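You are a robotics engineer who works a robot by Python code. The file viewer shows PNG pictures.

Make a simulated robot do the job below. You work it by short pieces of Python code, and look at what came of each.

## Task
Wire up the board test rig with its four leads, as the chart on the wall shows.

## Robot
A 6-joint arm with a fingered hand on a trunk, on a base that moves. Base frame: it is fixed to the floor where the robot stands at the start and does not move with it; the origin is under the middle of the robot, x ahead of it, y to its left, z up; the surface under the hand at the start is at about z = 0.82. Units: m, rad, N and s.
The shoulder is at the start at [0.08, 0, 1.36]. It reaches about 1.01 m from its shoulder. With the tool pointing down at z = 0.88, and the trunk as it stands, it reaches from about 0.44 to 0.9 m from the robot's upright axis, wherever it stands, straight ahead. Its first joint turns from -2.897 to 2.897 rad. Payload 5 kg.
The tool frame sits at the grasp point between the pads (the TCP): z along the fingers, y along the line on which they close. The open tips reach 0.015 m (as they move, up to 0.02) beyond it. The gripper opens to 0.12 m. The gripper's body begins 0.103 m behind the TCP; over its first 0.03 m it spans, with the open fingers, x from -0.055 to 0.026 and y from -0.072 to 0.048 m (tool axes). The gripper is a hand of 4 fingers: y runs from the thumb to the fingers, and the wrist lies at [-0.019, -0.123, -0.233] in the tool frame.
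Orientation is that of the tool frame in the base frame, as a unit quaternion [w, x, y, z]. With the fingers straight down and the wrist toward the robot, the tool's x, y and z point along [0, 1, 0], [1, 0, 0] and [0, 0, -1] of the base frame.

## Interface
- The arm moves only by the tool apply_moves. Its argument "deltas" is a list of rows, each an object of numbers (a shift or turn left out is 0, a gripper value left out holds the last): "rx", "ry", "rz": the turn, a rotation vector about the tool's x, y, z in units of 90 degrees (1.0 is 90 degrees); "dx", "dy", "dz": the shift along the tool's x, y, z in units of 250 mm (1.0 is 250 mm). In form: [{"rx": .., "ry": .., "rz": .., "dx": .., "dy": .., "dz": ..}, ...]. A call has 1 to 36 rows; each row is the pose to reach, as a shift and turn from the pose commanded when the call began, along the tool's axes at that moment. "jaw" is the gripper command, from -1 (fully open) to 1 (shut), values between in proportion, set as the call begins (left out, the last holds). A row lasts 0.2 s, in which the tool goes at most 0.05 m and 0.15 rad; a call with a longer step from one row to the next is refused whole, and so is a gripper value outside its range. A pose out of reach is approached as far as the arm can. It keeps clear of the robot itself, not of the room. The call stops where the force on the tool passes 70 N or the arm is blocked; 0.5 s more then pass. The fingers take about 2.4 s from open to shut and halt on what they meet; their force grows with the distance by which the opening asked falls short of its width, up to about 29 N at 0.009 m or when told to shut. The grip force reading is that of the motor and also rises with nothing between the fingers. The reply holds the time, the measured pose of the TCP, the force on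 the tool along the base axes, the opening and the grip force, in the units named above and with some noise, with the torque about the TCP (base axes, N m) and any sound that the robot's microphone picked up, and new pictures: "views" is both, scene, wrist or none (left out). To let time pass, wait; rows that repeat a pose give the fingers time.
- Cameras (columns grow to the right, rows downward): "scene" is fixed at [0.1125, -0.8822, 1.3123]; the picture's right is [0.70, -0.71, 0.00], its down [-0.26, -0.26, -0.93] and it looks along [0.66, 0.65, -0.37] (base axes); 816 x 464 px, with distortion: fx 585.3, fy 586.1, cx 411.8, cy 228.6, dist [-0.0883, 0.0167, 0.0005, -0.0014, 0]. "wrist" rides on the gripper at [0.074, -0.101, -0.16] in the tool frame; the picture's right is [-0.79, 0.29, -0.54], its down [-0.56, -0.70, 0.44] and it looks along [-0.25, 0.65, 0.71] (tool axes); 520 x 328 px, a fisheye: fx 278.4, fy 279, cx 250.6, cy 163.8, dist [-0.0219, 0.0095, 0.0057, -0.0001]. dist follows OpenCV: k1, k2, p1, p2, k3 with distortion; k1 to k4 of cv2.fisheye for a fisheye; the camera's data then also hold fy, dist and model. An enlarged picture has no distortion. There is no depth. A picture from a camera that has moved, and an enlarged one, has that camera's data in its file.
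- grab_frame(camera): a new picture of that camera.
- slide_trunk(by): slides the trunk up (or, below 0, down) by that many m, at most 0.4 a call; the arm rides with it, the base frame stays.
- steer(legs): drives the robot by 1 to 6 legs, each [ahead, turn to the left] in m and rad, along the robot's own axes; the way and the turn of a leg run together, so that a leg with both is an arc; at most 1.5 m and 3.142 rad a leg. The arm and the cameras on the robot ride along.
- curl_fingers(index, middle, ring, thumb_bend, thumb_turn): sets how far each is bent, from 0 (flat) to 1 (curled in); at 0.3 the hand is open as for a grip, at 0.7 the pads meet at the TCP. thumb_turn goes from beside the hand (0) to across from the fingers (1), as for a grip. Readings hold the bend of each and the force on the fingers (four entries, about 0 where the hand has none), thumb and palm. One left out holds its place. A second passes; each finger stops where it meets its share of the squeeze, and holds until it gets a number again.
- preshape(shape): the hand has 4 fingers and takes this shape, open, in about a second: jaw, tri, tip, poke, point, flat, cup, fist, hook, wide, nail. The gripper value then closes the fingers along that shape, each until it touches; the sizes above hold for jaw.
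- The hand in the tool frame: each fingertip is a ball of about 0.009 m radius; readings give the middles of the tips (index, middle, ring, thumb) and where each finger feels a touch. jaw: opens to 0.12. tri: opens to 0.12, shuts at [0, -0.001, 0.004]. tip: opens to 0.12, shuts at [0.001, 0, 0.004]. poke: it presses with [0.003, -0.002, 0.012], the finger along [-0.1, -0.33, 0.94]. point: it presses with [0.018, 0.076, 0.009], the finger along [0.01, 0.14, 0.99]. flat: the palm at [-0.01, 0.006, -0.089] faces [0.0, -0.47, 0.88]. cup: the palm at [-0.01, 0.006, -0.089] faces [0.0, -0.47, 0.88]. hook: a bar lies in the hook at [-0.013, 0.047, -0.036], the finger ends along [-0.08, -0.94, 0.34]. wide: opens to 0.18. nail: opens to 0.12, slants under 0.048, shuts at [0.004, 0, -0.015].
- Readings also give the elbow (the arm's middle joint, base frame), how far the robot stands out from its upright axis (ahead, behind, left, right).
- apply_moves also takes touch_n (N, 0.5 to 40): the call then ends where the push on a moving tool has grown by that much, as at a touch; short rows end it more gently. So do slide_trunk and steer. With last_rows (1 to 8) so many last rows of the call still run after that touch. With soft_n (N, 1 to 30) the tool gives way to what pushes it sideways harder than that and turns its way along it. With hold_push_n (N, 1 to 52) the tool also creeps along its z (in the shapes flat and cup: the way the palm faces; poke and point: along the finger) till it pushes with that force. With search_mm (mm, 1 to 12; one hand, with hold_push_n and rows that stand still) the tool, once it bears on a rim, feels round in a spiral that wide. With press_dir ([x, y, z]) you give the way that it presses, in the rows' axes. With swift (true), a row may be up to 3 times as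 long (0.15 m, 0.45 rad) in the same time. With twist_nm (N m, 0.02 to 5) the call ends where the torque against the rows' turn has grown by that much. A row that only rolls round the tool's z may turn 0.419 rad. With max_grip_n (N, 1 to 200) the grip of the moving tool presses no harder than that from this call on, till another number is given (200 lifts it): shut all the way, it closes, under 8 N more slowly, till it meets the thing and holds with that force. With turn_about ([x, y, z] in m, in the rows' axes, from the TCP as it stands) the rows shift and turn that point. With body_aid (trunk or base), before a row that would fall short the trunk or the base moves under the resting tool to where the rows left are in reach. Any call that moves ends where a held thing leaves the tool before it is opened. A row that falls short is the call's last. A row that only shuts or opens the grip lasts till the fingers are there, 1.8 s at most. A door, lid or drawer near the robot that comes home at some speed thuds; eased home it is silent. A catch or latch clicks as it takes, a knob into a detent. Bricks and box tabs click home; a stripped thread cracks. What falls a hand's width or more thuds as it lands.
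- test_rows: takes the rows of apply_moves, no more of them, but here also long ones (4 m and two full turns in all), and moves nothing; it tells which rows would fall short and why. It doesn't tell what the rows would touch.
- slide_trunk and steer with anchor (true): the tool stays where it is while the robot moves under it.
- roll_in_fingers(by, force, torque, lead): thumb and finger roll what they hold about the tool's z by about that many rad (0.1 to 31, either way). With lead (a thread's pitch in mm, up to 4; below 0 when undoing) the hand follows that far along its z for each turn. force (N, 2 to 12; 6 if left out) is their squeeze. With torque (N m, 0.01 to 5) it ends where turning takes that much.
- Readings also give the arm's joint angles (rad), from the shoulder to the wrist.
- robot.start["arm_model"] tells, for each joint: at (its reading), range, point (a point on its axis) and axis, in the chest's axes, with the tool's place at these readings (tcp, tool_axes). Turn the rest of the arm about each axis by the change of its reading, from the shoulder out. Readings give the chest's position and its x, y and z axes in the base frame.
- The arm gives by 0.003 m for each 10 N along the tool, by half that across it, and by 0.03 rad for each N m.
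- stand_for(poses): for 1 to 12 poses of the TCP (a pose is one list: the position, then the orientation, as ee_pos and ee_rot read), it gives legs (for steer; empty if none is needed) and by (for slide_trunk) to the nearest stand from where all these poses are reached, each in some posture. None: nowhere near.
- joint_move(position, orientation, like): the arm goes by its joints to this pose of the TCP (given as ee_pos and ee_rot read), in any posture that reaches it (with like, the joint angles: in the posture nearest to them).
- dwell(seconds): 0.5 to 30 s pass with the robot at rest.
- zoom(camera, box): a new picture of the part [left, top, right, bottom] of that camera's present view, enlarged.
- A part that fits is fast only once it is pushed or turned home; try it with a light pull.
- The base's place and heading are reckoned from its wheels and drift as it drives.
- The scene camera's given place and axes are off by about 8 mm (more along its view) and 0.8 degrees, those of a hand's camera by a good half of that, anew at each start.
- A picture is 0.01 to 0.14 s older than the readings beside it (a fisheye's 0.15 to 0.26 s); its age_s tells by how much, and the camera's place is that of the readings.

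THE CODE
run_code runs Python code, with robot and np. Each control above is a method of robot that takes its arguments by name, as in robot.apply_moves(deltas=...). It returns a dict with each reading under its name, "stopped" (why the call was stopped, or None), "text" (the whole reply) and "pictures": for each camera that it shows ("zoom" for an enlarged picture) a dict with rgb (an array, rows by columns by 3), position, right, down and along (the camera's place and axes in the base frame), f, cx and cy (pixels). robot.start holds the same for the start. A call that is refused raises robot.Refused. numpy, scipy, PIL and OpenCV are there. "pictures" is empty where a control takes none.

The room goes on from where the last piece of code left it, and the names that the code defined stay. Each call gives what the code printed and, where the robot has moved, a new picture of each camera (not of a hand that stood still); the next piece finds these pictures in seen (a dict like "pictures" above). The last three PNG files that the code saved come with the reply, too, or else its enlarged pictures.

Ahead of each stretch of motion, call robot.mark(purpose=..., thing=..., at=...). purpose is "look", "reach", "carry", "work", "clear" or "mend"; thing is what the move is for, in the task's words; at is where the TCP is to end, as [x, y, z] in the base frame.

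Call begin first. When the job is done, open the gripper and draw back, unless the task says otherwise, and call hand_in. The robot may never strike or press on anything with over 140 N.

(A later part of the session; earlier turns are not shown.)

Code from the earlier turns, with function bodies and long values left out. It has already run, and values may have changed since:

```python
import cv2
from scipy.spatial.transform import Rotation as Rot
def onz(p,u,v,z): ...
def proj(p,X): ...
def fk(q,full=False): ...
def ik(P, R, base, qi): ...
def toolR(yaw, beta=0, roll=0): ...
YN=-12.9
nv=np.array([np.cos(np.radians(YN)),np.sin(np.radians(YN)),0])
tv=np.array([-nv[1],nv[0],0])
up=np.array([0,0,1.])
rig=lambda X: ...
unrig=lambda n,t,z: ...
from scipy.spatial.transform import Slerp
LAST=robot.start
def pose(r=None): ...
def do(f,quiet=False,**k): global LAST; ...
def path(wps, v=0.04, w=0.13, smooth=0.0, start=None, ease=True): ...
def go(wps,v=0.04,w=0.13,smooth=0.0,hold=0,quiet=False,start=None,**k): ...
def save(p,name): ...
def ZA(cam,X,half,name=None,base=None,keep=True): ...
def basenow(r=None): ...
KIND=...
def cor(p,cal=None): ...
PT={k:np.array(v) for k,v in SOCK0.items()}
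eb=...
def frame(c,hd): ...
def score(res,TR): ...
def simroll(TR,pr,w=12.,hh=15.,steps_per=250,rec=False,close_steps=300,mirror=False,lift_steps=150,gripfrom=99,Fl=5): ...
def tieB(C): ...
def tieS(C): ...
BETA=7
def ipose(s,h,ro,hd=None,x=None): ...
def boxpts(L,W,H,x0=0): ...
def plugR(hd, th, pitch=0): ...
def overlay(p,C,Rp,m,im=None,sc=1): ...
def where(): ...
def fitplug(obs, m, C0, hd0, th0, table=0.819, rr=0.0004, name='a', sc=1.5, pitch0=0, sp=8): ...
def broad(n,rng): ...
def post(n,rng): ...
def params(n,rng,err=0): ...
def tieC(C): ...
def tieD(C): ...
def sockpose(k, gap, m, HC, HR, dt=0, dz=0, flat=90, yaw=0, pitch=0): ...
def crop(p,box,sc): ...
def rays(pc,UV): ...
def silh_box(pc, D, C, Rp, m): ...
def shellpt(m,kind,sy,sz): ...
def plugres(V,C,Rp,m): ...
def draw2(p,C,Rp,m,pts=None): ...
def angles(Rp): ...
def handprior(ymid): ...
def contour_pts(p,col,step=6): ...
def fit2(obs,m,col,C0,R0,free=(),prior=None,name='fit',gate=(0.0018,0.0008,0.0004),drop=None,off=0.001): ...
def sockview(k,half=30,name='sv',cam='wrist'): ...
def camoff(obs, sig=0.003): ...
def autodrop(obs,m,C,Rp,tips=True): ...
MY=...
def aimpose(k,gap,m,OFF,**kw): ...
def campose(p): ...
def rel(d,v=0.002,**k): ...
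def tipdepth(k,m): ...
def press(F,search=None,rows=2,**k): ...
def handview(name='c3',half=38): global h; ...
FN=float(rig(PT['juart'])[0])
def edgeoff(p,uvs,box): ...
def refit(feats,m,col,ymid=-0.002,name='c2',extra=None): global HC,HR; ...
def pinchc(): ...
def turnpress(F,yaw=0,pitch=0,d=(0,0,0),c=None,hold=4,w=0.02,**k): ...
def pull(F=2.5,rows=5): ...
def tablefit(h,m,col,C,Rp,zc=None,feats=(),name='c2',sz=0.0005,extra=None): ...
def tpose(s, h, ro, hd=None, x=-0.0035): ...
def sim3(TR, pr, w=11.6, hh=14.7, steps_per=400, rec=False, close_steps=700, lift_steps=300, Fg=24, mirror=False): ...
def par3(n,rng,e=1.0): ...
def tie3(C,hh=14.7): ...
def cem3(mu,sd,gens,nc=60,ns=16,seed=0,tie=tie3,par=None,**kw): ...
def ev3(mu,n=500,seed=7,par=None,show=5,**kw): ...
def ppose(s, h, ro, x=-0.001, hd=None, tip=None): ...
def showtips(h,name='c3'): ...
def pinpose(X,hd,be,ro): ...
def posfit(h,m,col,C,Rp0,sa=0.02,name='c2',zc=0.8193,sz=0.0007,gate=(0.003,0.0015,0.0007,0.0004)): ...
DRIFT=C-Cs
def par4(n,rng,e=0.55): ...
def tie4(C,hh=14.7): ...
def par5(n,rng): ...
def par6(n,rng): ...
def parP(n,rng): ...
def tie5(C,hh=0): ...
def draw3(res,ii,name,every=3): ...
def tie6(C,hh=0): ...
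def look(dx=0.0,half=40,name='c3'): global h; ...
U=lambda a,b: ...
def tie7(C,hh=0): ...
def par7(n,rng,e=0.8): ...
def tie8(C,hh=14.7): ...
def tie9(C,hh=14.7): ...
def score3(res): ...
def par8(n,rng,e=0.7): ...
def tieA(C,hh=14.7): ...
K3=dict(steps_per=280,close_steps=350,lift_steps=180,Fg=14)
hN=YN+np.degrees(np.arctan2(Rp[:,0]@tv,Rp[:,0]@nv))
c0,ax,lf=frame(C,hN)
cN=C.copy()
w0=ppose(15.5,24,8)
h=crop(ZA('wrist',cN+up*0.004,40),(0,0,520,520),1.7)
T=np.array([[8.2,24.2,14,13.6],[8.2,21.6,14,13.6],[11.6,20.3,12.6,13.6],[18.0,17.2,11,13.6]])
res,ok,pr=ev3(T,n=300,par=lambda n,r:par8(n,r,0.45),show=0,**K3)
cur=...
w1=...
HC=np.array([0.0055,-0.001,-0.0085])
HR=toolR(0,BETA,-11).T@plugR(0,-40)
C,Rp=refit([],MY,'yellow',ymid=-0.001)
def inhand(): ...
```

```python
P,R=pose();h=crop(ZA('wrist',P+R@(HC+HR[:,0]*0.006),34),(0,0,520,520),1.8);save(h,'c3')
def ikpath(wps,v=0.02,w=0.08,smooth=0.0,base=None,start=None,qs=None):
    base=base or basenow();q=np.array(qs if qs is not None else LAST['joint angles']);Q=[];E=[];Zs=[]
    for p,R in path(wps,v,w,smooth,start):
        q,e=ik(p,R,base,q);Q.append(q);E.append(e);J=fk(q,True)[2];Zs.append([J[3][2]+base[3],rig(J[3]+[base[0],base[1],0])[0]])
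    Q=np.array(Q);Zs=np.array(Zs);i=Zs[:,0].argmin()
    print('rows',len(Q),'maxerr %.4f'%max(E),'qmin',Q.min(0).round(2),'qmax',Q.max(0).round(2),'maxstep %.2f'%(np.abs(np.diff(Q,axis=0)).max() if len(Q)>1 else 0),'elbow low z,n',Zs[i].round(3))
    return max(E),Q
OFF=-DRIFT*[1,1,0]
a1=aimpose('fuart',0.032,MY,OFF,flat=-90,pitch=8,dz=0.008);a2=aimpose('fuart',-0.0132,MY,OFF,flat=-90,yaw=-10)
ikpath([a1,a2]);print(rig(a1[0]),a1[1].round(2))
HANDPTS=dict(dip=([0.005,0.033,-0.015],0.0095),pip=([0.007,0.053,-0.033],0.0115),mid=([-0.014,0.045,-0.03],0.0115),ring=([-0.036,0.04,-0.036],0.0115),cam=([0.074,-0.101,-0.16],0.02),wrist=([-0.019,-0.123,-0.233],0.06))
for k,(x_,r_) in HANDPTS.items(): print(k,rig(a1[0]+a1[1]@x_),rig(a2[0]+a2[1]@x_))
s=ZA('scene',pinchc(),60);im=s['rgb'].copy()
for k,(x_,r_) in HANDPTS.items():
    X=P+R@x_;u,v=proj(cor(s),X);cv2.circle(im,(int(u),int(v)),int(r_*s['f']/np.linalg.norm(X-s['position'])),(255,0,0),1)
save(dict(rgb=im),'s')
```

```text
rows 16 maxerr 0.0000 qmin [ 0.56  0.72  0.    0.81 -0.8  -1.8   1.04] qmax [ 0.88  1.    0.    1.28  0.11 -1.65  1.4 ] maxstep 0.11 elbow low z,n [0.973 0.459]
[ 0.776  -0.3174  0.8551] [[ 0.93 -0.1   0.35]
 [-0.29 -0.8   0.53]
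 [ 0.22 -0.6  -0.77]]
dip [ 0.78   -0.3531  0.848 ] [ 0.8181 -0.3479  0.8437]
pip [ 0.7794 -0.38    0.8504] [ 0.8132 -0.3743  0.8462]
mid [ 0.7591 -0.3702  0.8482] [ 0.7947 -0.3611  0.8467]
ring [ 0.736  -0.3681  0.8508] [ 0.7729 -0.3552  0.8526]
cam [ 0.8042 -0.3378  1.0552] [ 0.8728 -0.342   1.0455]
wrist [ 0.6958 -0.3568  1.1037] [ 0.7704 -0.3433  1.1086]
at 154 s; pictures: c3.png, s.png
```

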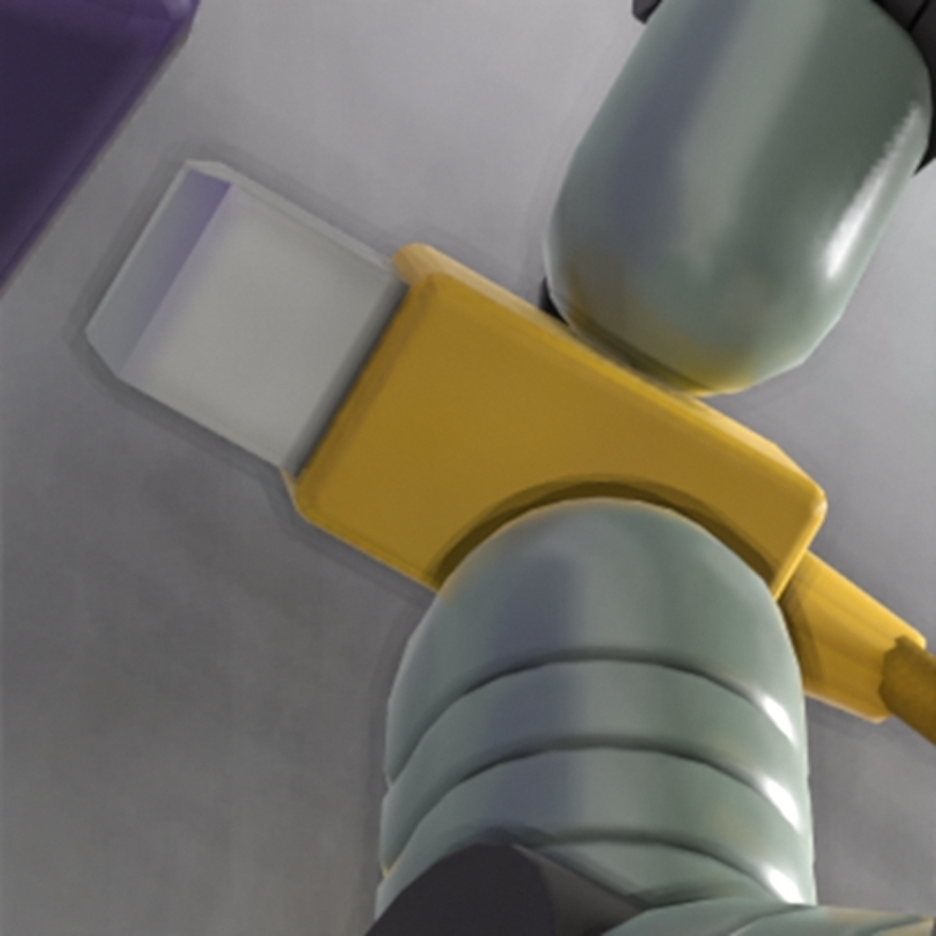

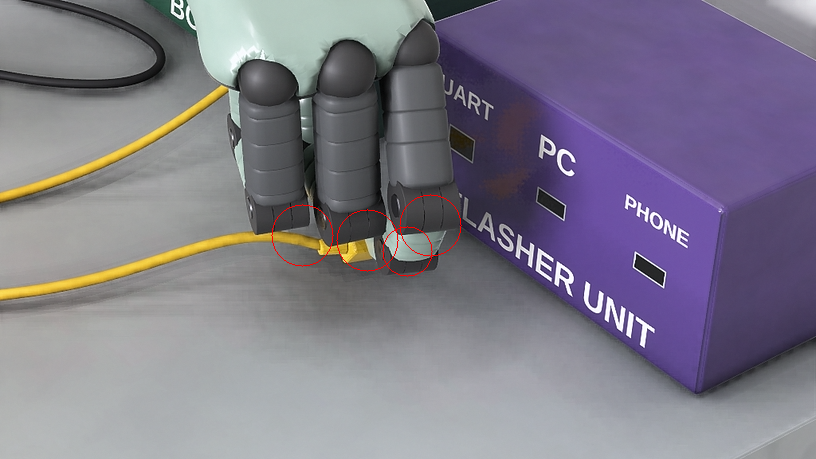

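```python
C,Rp=refit([('sh',1,-1,(231,183)),('sh',-1,-1,(120,377)),('tip',1,-1,(188,165)),('tip',-1,-1,(87,332))],MY,'yellow',ymid=-0.0005);inhand()
a1=aimpose('fuart',0.030,MY,OFF,flat=-90,pitch=8,dz=0.005)
P,R=pose();Rm=Slerp([0,1],Rot.from_matrix([R,a1[1]]))(0.35).as_matrix()
go([(P*0.5+a1[0]*0.5+up*0.004,Rm),a1],v=0.015,w=0.09,smooth=0.8);cur=a1
sv=sockview('fuart',40)
```

```text
rms 0.79 sd mm [0.4 0.3 0.5] deg [0.7 1.6 0.2] {} off []
in hand [ 0.0053 -0.0001 -0.0072] yaw(rig) -17.3 pitch -0.4 left side up 47.8
HC [ 5.3 -0.1 -7.2] in-hand yaw(left) -0.4 lean 7.1 alpha 53.3
t 157.2 stop None rig [ 0.779 -0.318  0.853] F(rig) [ 0.2 -0.3 -0.1] M [0.0, 0.03, 0.01] open 0.0094 grip 11.8 q [0.89, 0.813, 0.0, 1.164, 0.15, -1.782, 1.021]
   > touch: [[0.0034, 0.0078, -0.0084], -, -, [0.0053, -0.0085, -0.007]]
   > joints allow a turn about the tool's z of: [0.698, -1.745]
at 157 s; pictures: scene, wrist, c2.png, sv.png
```

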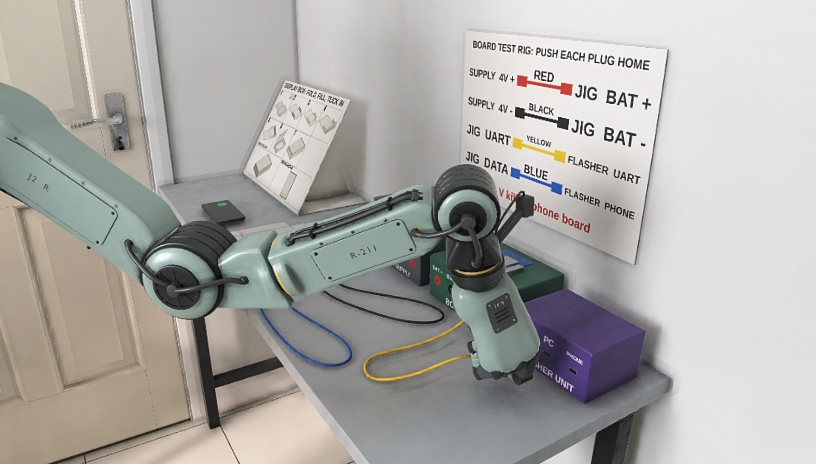

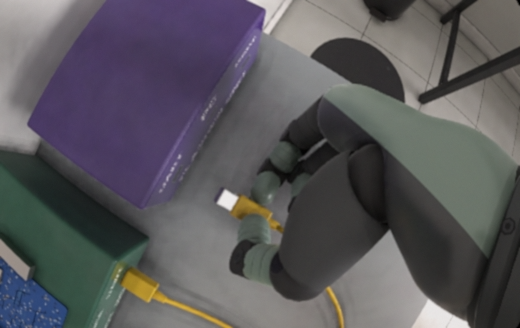

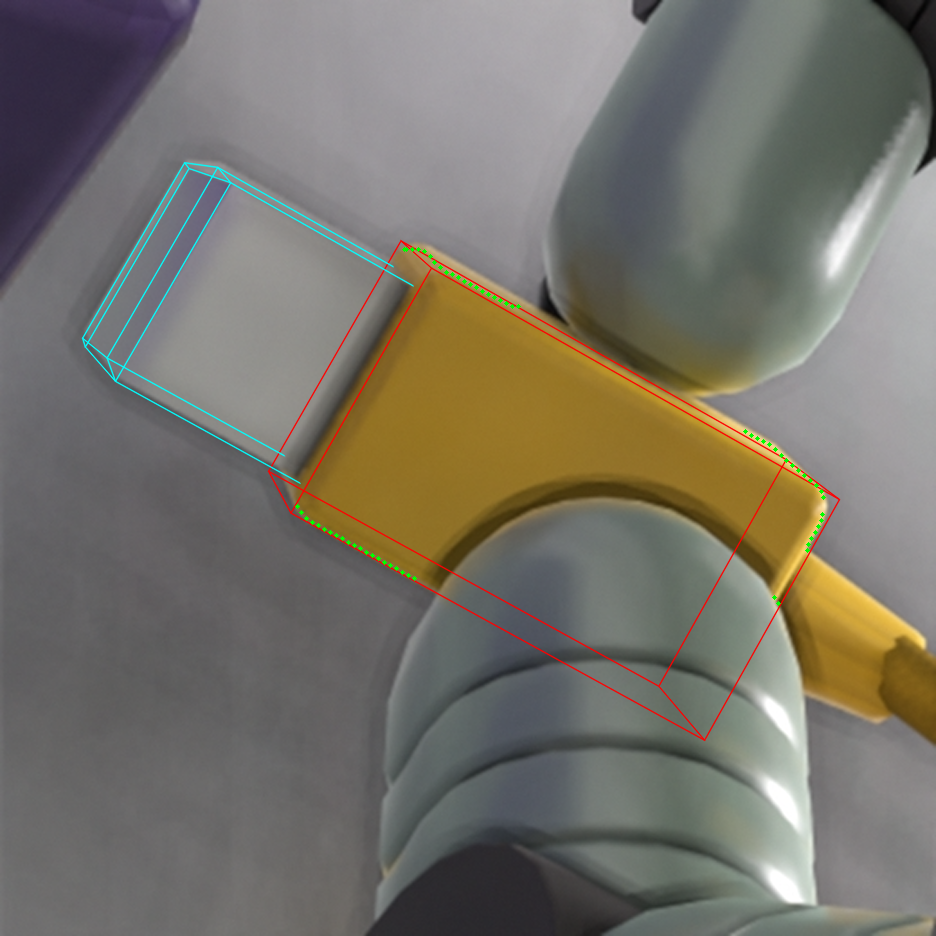

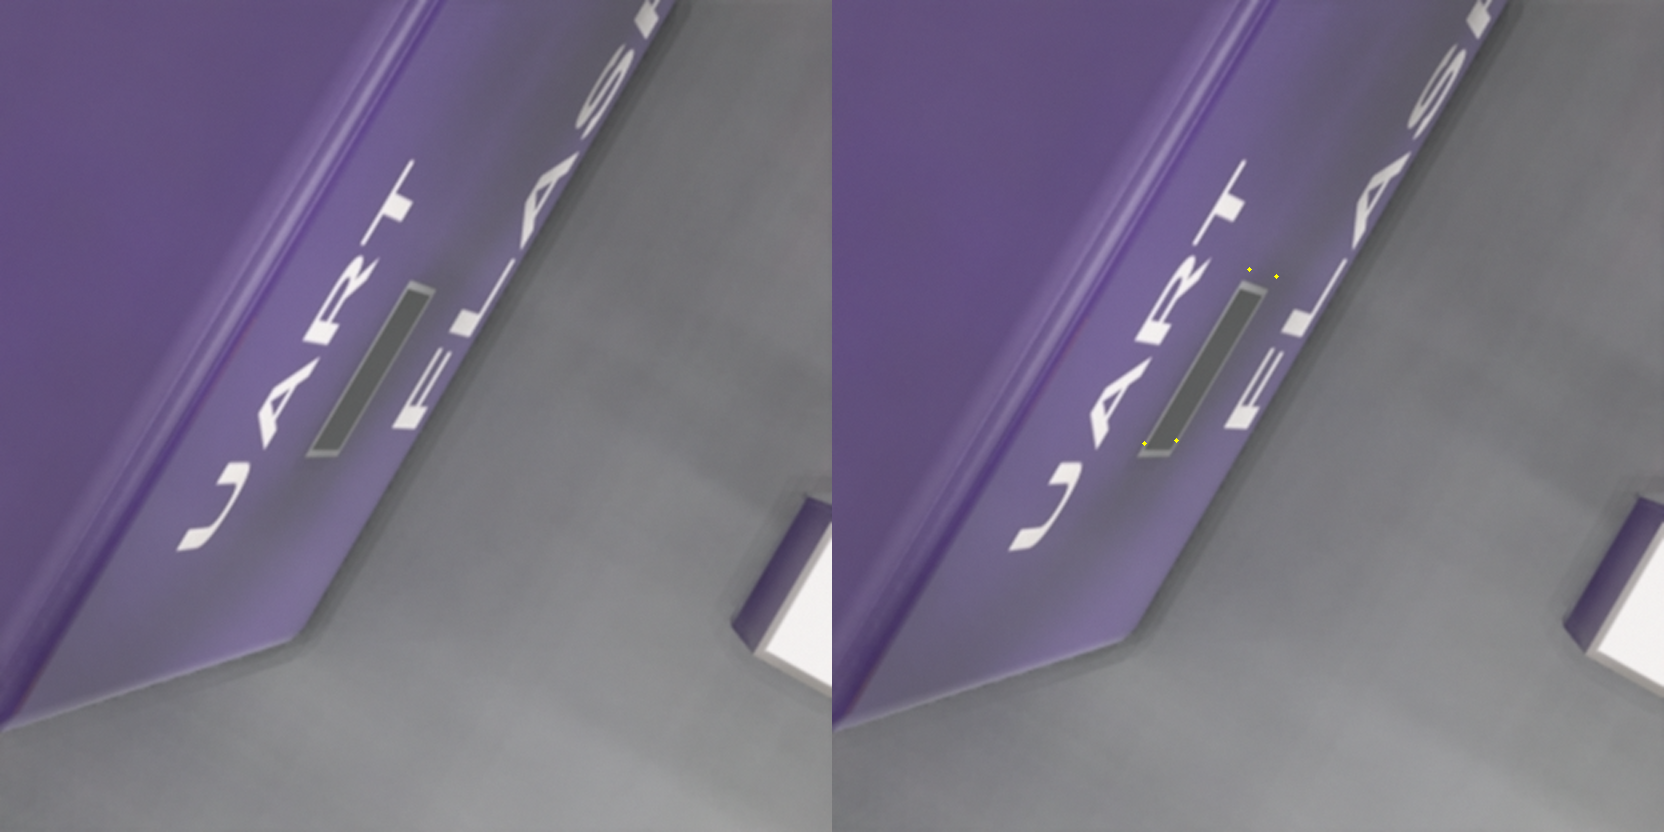

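```python
sv2=sockview('phone',26,'sv2');sv3=sockview('fpc',26,'sv3');handview('c3',34);print(KIND)
```

```text
{'s12m': 'ban', 's12p': 'ban', 's4m': 'ban', 's4p': 'ban', 'batp': 'ban', 'batm': 'ban', 'data': (0.0103, 0.0047), 'juart': (0.0135, 0.0097), 'fuart': (0.0135, 0.0097), 'fpc': (0.0138, 0.0062), 'phone': (0.0138, 0.0062)}
at 157 s; pictures: sv2.png, sv3.png, c3.png
```

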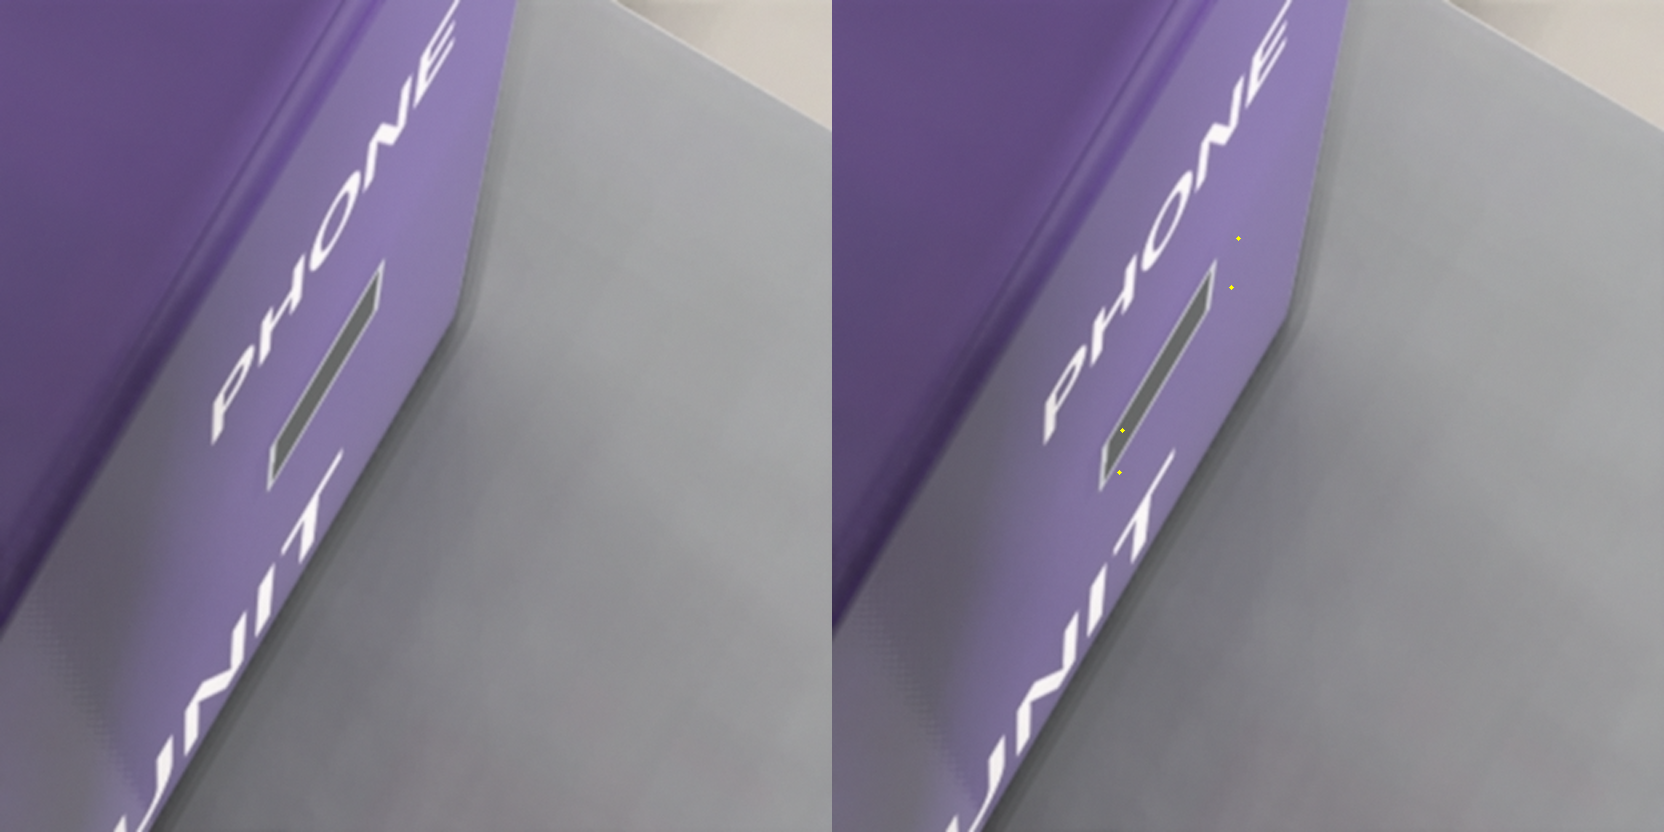

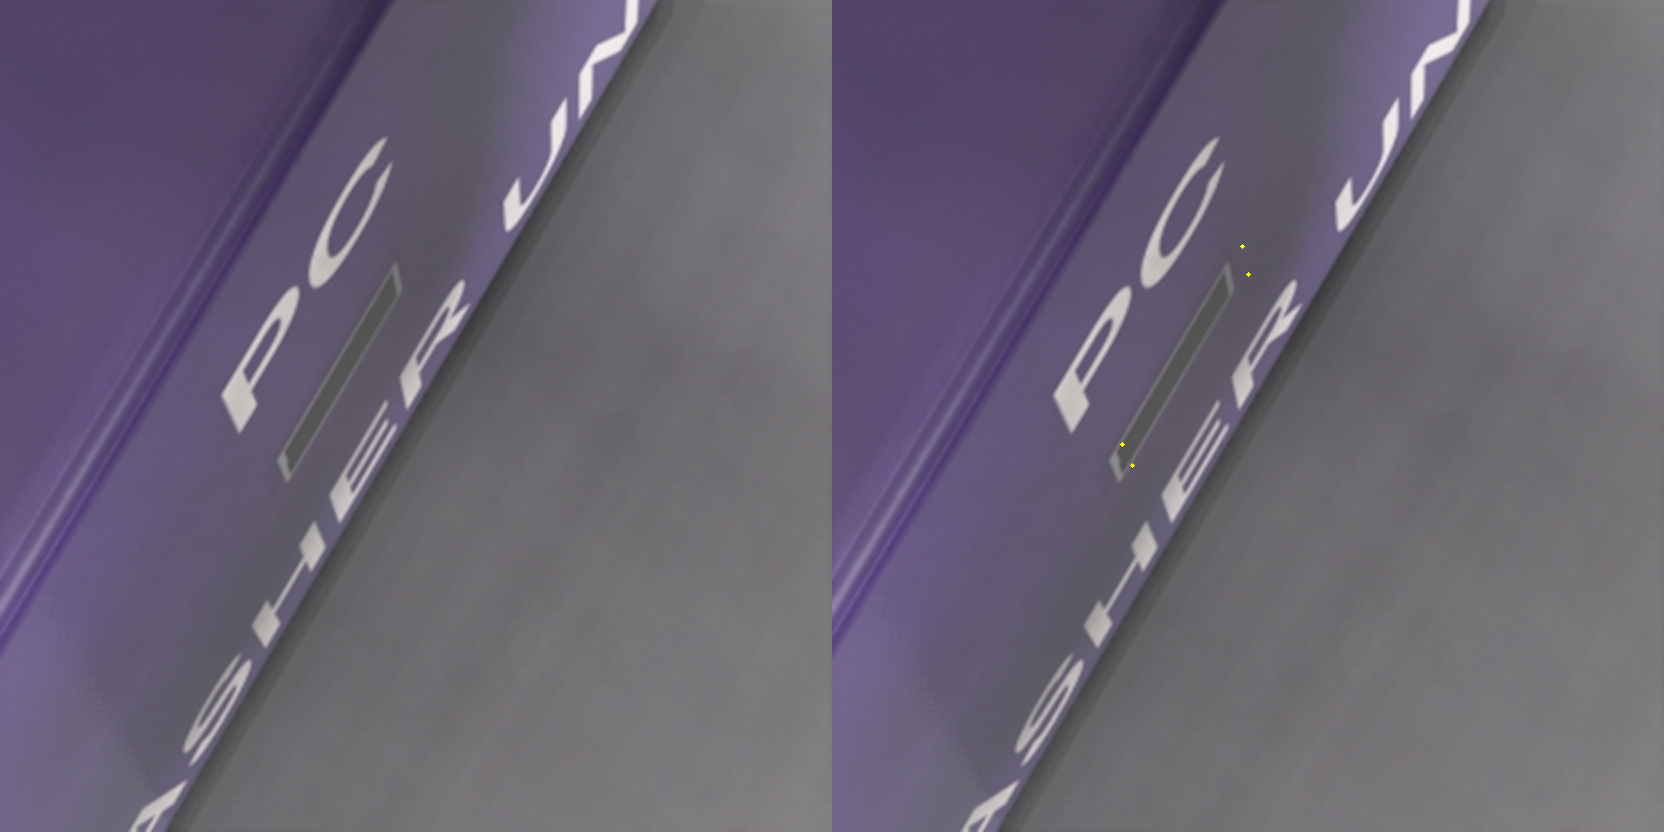

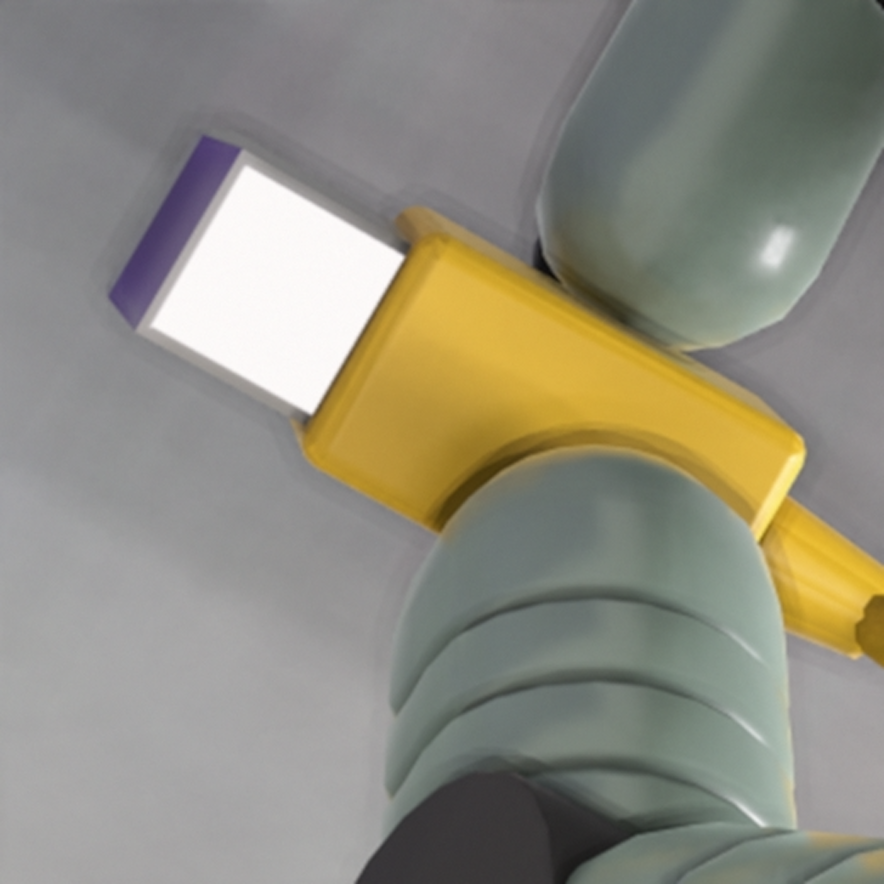

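```python
OFF=camoff([(sv,'fuart',(372.5,371)),(sv3,'fpc',(340.5,374)),(sv2,'phone',(325,376))])
C,Rp=refit([('sh',1,-1,(243,150)),('sh',-1,-1,(137,331)),('tip',1,-1,(204,136)),('tip',-1,-1,(110,297))],MY,'yellow',ymid=-0.0005);inhand()
print('tip now',tipdepth('fuart',MY)*1000)
cur=campose(h)
a2=aimpose('fuart',0.012,MY,OFF,flat=-90);a3=aimpose('fuart',0.003,MY,OFF,flat=-90)
go([a2,a3],v=0.006,w=0.04,start=cur);cur=a3
handview('c3',40);print('tip now',tipdepth('fuart',MY)*1000)
```

```text
offset(rig) mm [-0.4 -1.2  1.2] sd [0.1 0.2 0.6] res [-1.1 -0.8 -0.3  0.3  1.4  0.6]
rms 0.48 sd mm [0.1 0.1 0.7] deg [0.7 1.5 0.2] {} off []
in hand [ 0.0049  0.0003 -0.0066] yaw(rig) 0.1 pitch 7.4 left side up 0.0
HC [ 4.9  0.3 -6.6] in-hand yaw(left) -0.9 lean 7.4 alpha 53.0
tip now [-32.1776  -2.9654   5.6542]
t 158.8 stop None rig [ 0.8079 -0.3141  0.8498] F(rig) [-0.7 -0.5 -0.7] M [0.01, -0.01, 0.01] open 0.0083 grip 11.5 q [0.833, 0.974, 0.0, 0.86, 0.063, -1.735, 1.044]
   > touch: [[0.0024, 0.0075, -0.0087], -, -, [0.0023, -0.0089, -0.0076]]
   > joints allow a turn about the tool's z of: [0.349, -1.745]
tip now [-0.917   0.3969  0.2068]
at 159 s; pictures: scene, wrist, c2.png, c3.png
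```

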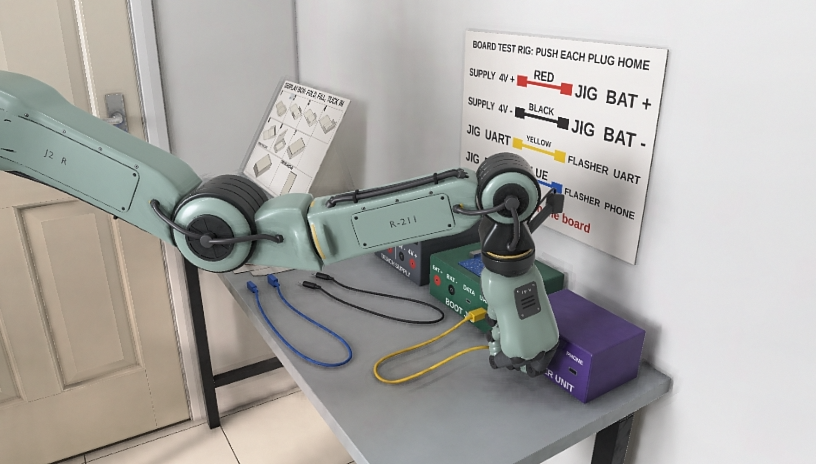

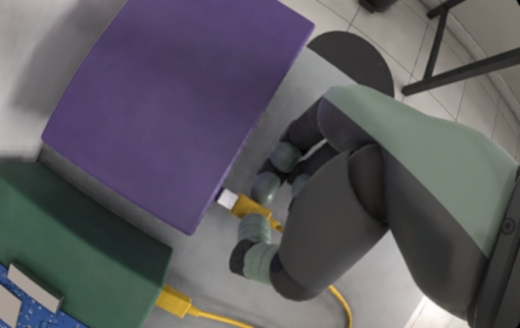

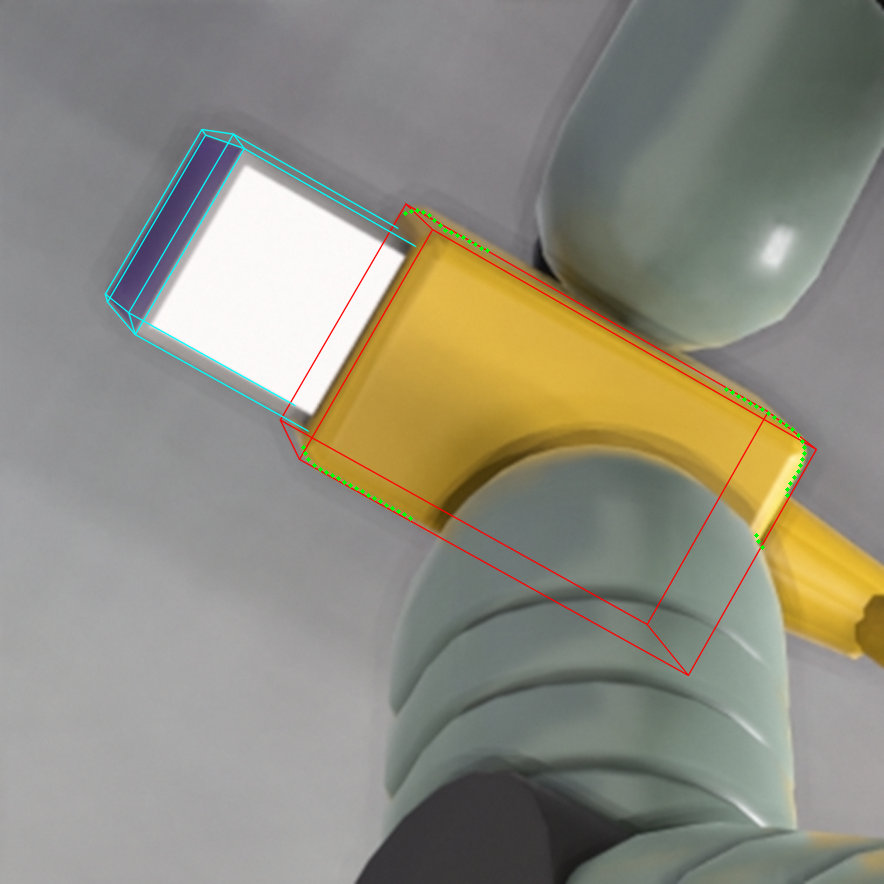

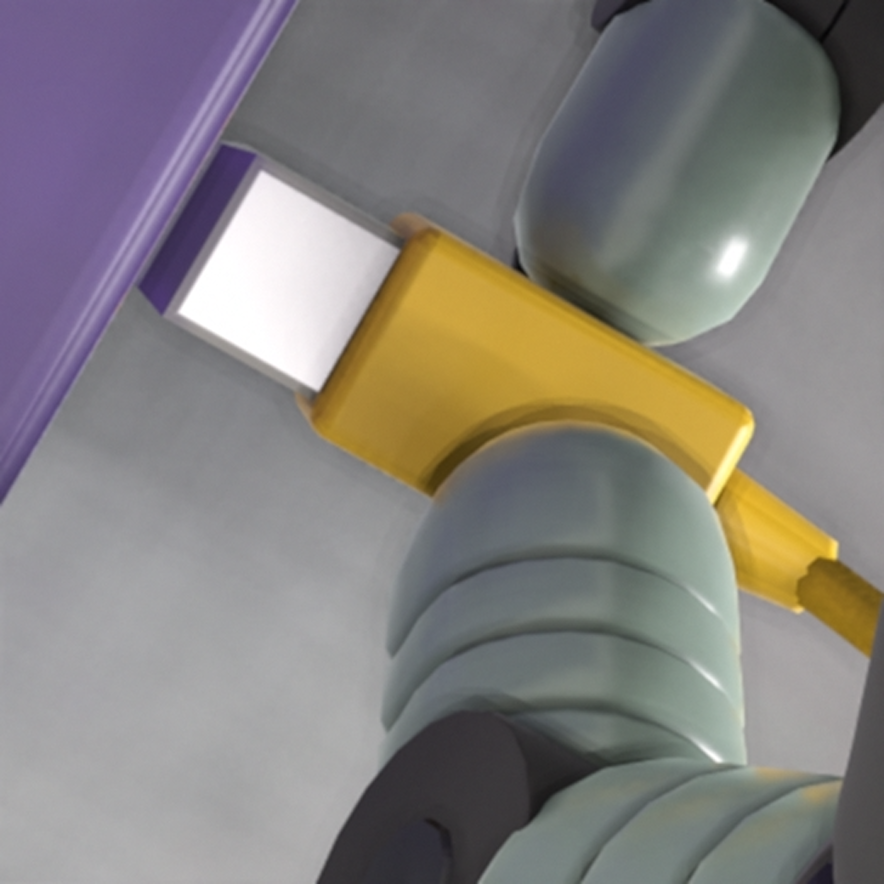

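```python
robot.mark(purpose='work',thing='yellow lead plug in FLASHER UART',at=[float(x) for x in cur[0]+nv*0.017])
P0=pose()[0]
r=rel(nv*0.019,v=0.0016,touch_n=4,max_grip_n=18);print('moved',((rig(pose()[0])-rig(P0))*1000).round(1))
handview('c3',40);print(LAST['fingertips'][::3])
```

```text
t 160.8 stop stopped in row 8: the force on the tool changed by as much as was asked; the commanded pose now lies on the row's line, as far along as the tool got rig [ 0.8144 -0.3146  0.8493] F(rig) [ 0.2 -0.2  1.3] M [0.01, -0.02, 0.0] open 0.0081 grip 18.0 q [0.827, 0.995, 0.0, 0.817, 0.063, -1.71, 1.047]
   > touch: [[0.0025, 0.0084, -0.0072], -, -, [0.0027, -0.0098, -0.0074]]
   > joints allow a turn about the tool's z of: [0.175, -1.571]
   > stopped in row 8: the force on the tool changed by as much as was asked; the commanded pose now lies on the row's line, as far along as the tool got
moved [ 6.5 -0.6 -0.5]
[[0.0048, 0.0141, -0.0144], [0.0031, -0.0146, -0.0163]]
at 161 s; pictures: scene, wrist, c3.png
```

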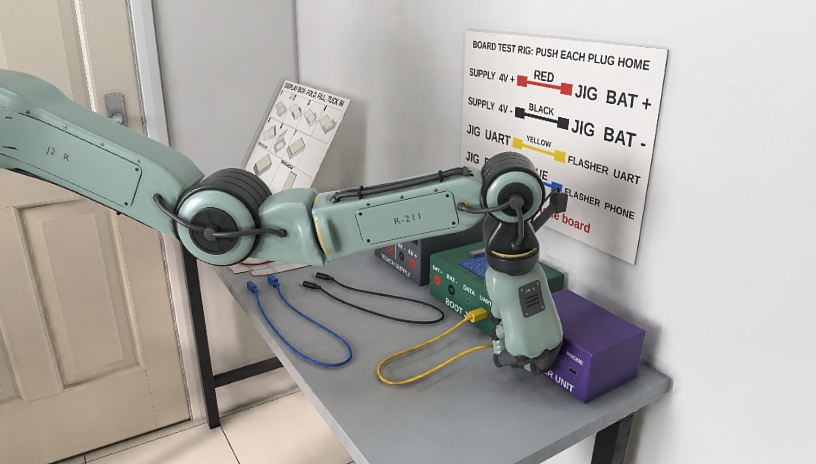

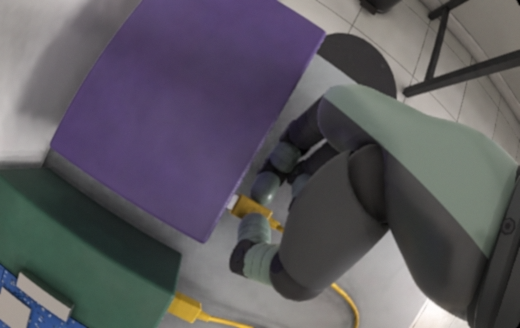

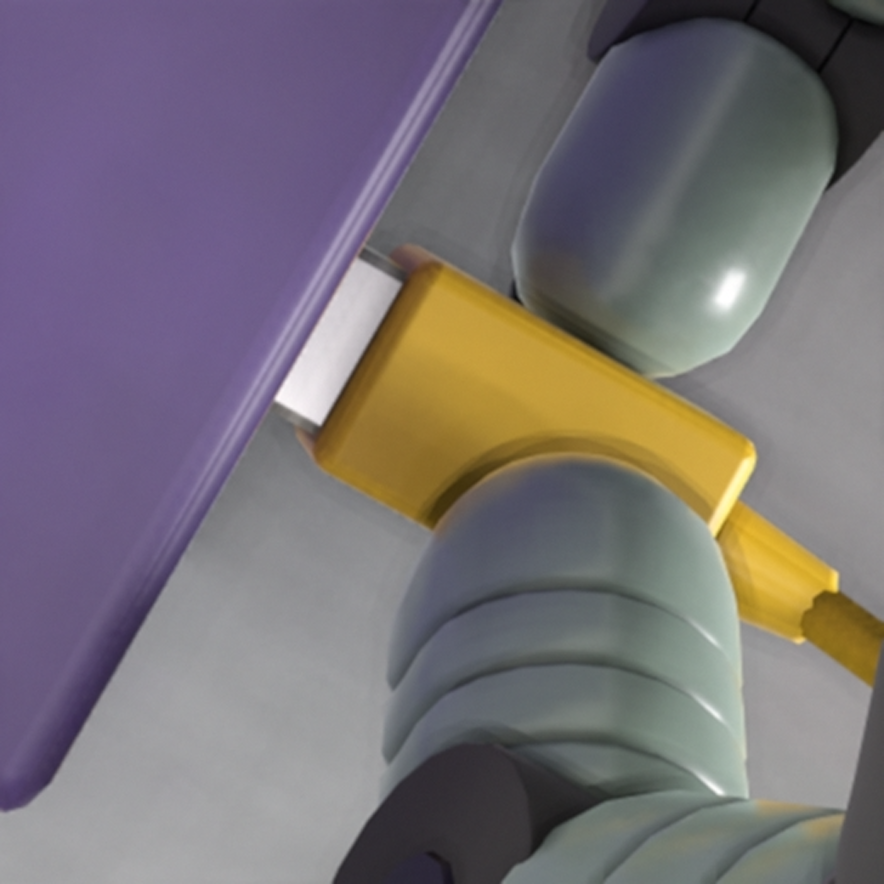

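```python
def depth(uvs,box,k,m):
    eo=edgeoff(h,uvs,box);P,R=campose(h);X=P+R@(HC+HR[:,0]*(m['L']/2+m['sL']));d=rig(X)-rig(PT[k]);print('edge off %.1f  tip depth %.1f  t,z (with OFF)'%(eo*1000,(rig(X)[0]+eo-FN)*1000),((d+rig(OFF))[1:]*1000).round(1),angles(R@HR))
C,Rp=refit([],MY,'yellow',ymid=0.0003,extra=lambda u,v:u<400 and v<440);inhand()
depth([(500,0),(62,772)],'fl','fuart',MY)
```

```text
rms 0.65 sd mm [0.5 0.2 1.4] deg [ 1.  16.5  0.7] {} off []
in hand [ 0.006   0.0002 -0.0079] yaw(rig) 0.4 pitch -1.2 left side up -2.0
HC [ 6.   0.2 -7.9] in-hand yaw(left) -1.5 lean 8.8 alpha 55.3
edge off -1.0  tip depth 4.6  t,z (with OFF) [1.4 0. ] yaw(rig) 0.4 pitch -1.2 left side up -2.0
at 161 s; pictures: c2.png
```

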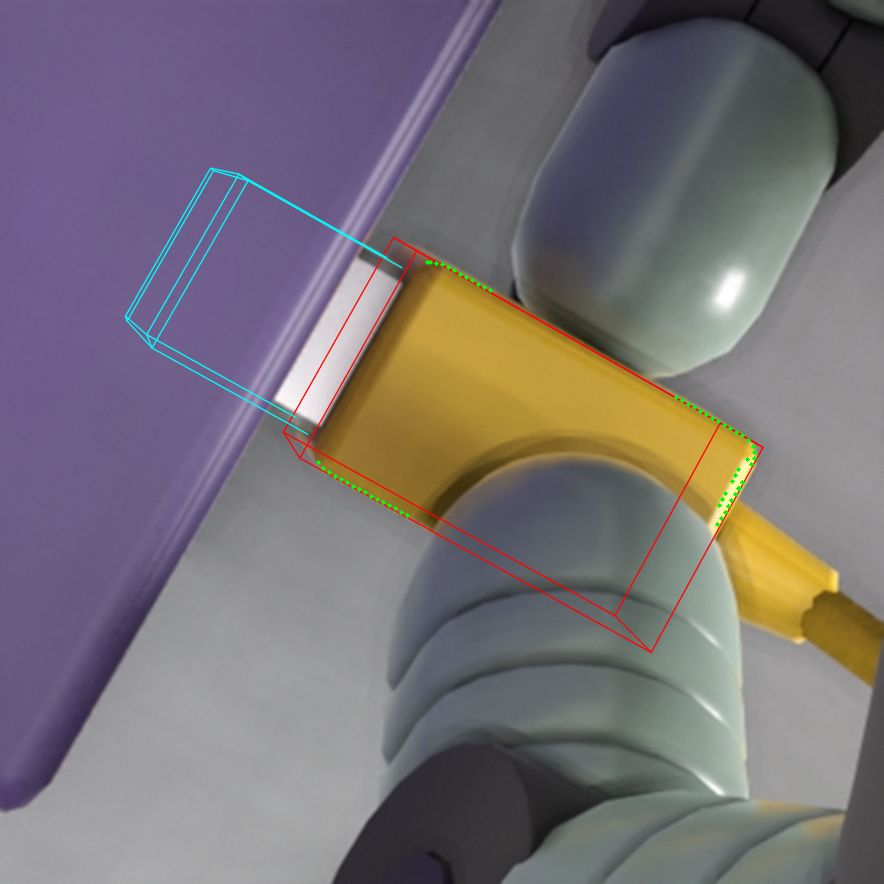

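```python
HC=HC-[0.0008,0,-0.0006]
press(14,rows=7);handview('c3',40);print(LAST['touch'])
```

```text
t 162.4 stop None rig [ 0.8178 -0.3154  0.8497] F(rig) [-11.7   0.7   0.7] M [-0.06, -0.05, -0.01] open 0.0081 grip 17.7 q [0.822, 1.023, 0.0, 0.756, 0.061, -1.681, 1.051]
   > mean force: [-7.55, 1.72, 0.71]
   > touch: [[0.0025, 0.008, -0.0086], -, -, [0.0032, -0.009, -0.0068]]
   > joints allow a turn about the tool's z of: [0.175, -1.571]
moved [ 3.4 -0.8  0.4] [20.0, 0.0, 0.0, 0.1, 21.4, 0.1] [[0.0048, 0.0141, -0.0144], [0.002, -0.0152, -0.0154]]
[[0.0025, 0.008, -0.0086], None, None, [0.0032, -0.009, -0.0068]]
at 162 s; pictures: scene, wrist, c3.png
```

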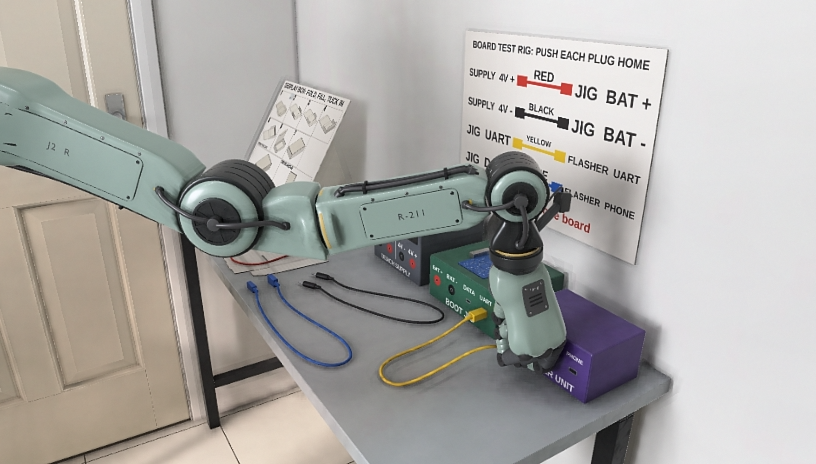

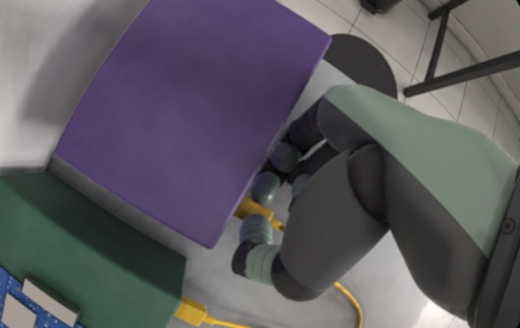

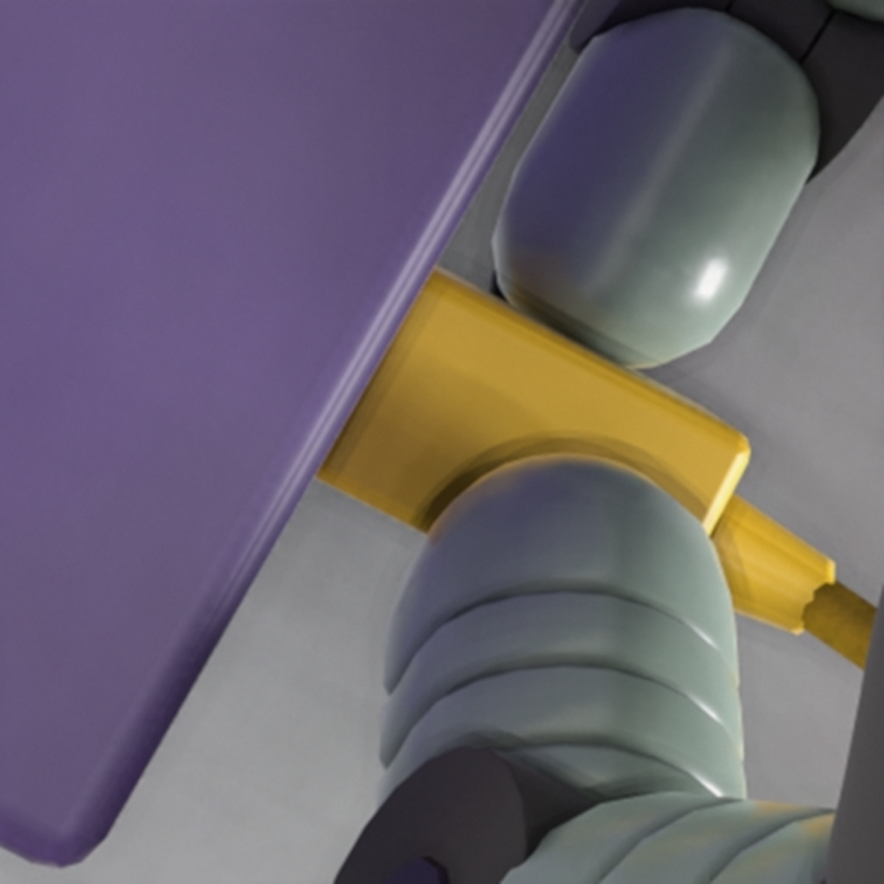

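```python
turnpress(17,yaw=-3,hold=6,max_grip_n=22);handview('c3',40)
```

```text
t 164.8 stop None rig [ 0.8258 -0.3142  0.8505] F(rig) [-16.5   2.    1.9] M [-0.05, -0.11, -0.01] open 0.0081 grip 22.0 q [0.815, 1.038, 0.0, 0.723, 0.056, -1.669, 1.11]
   > mean force: [-14.44, 5.02, 1.48]
   > touch: [[0.004, 0.0081, -0.0075], -, -, [0.0042, -0.0094, -0.0081]]
   > joints allow a turn about the tool's z of: [0.175, -1.571]
   > heard: snap
moved [8.  1.2 0.8] [23.9, 0.1, 0.0, 0.0, 28.0, 0.0] [[0.0062, 0.0141, -0.0138], [0.0012, -0.0149, -0.0157]] [[0.004, 0.0081, -0.0075], None, None, [0.0042, -0.0094, -0.0081]]
at 165 s; pictures: scene, wrist, c3.png
```

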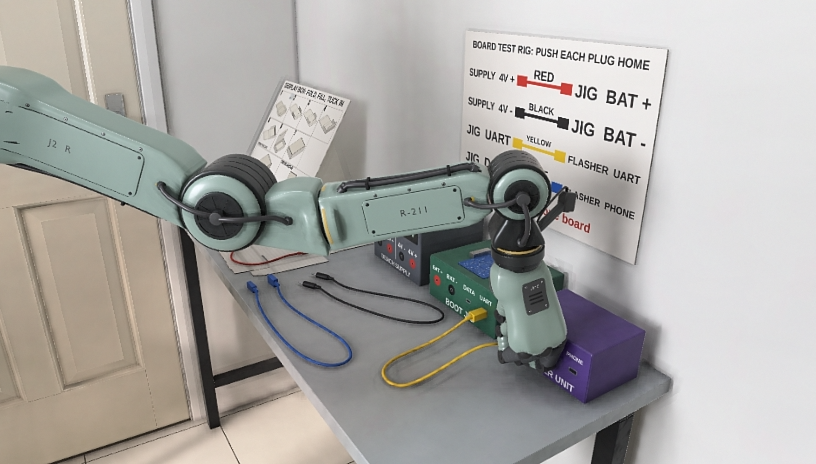

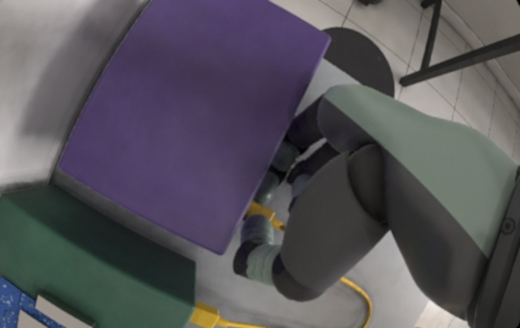

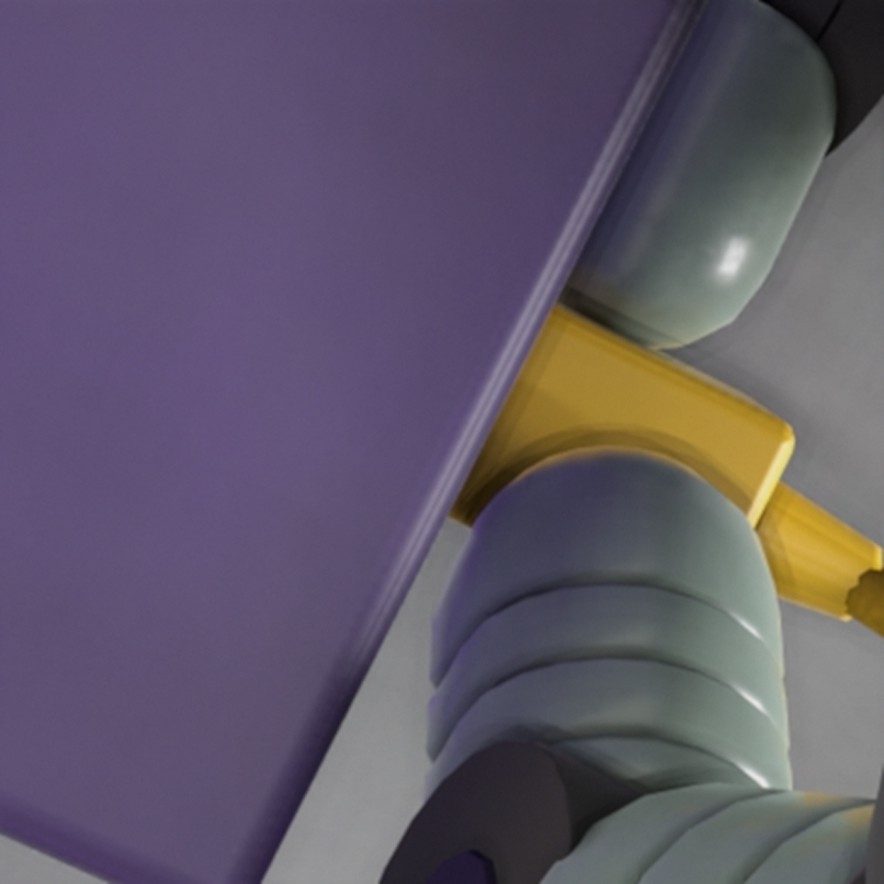

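```python
pull(2.5,5);handview('c3',40)
pc=cor(h);print('rear',rig(onz(pc,795,440,0.8573+0.005)))
zb=crop(ZA('scene',unrig(0.595,0.105,0.827),16),(0,0,816,459),1.5);save(zb,'zb')
print(eb.keys(),eb['rgb'].shape);save(crop(eb,(0,0,520,520),1.8),'eb')
```

```text
t 166.1 stop None rig [ 0.8221 -0.3133  0.8499] F(rig) [ 4.2 -0.1 -0.6] M [-0.02, 0.05, 0.12] open 0.0081 grip 22.5 q [0.819, 1.012, 0.0, 0.784, 0.058, -1.696, 1.103]
   > mean force: [-0.18, 0.09, 0.99]
   > touch: [[0.0069, 0.0083, -0.0074], -, -, [0.004, -0.0095, -0.0073]]
   > joints allow a turn about the tool's z of: [0.175, -1.745]
moved [-3.7  0.9 -0.6] [[0.0073, 0.0143, -0.0138], [0.0042, -0.0146, -0.0165]]
rear [ 0.8114 -0.3276  0.8623]
dict_keys(['position', 'right', 'down', 'along', 'f', 'cx', 'cy', 'age_s', 'rgb', 'cam', 'P', 'R', 'name']) (520, 520, 3)
at 166 s; pictures: scene, wrist, c3.png, zb.png, eb.png
```

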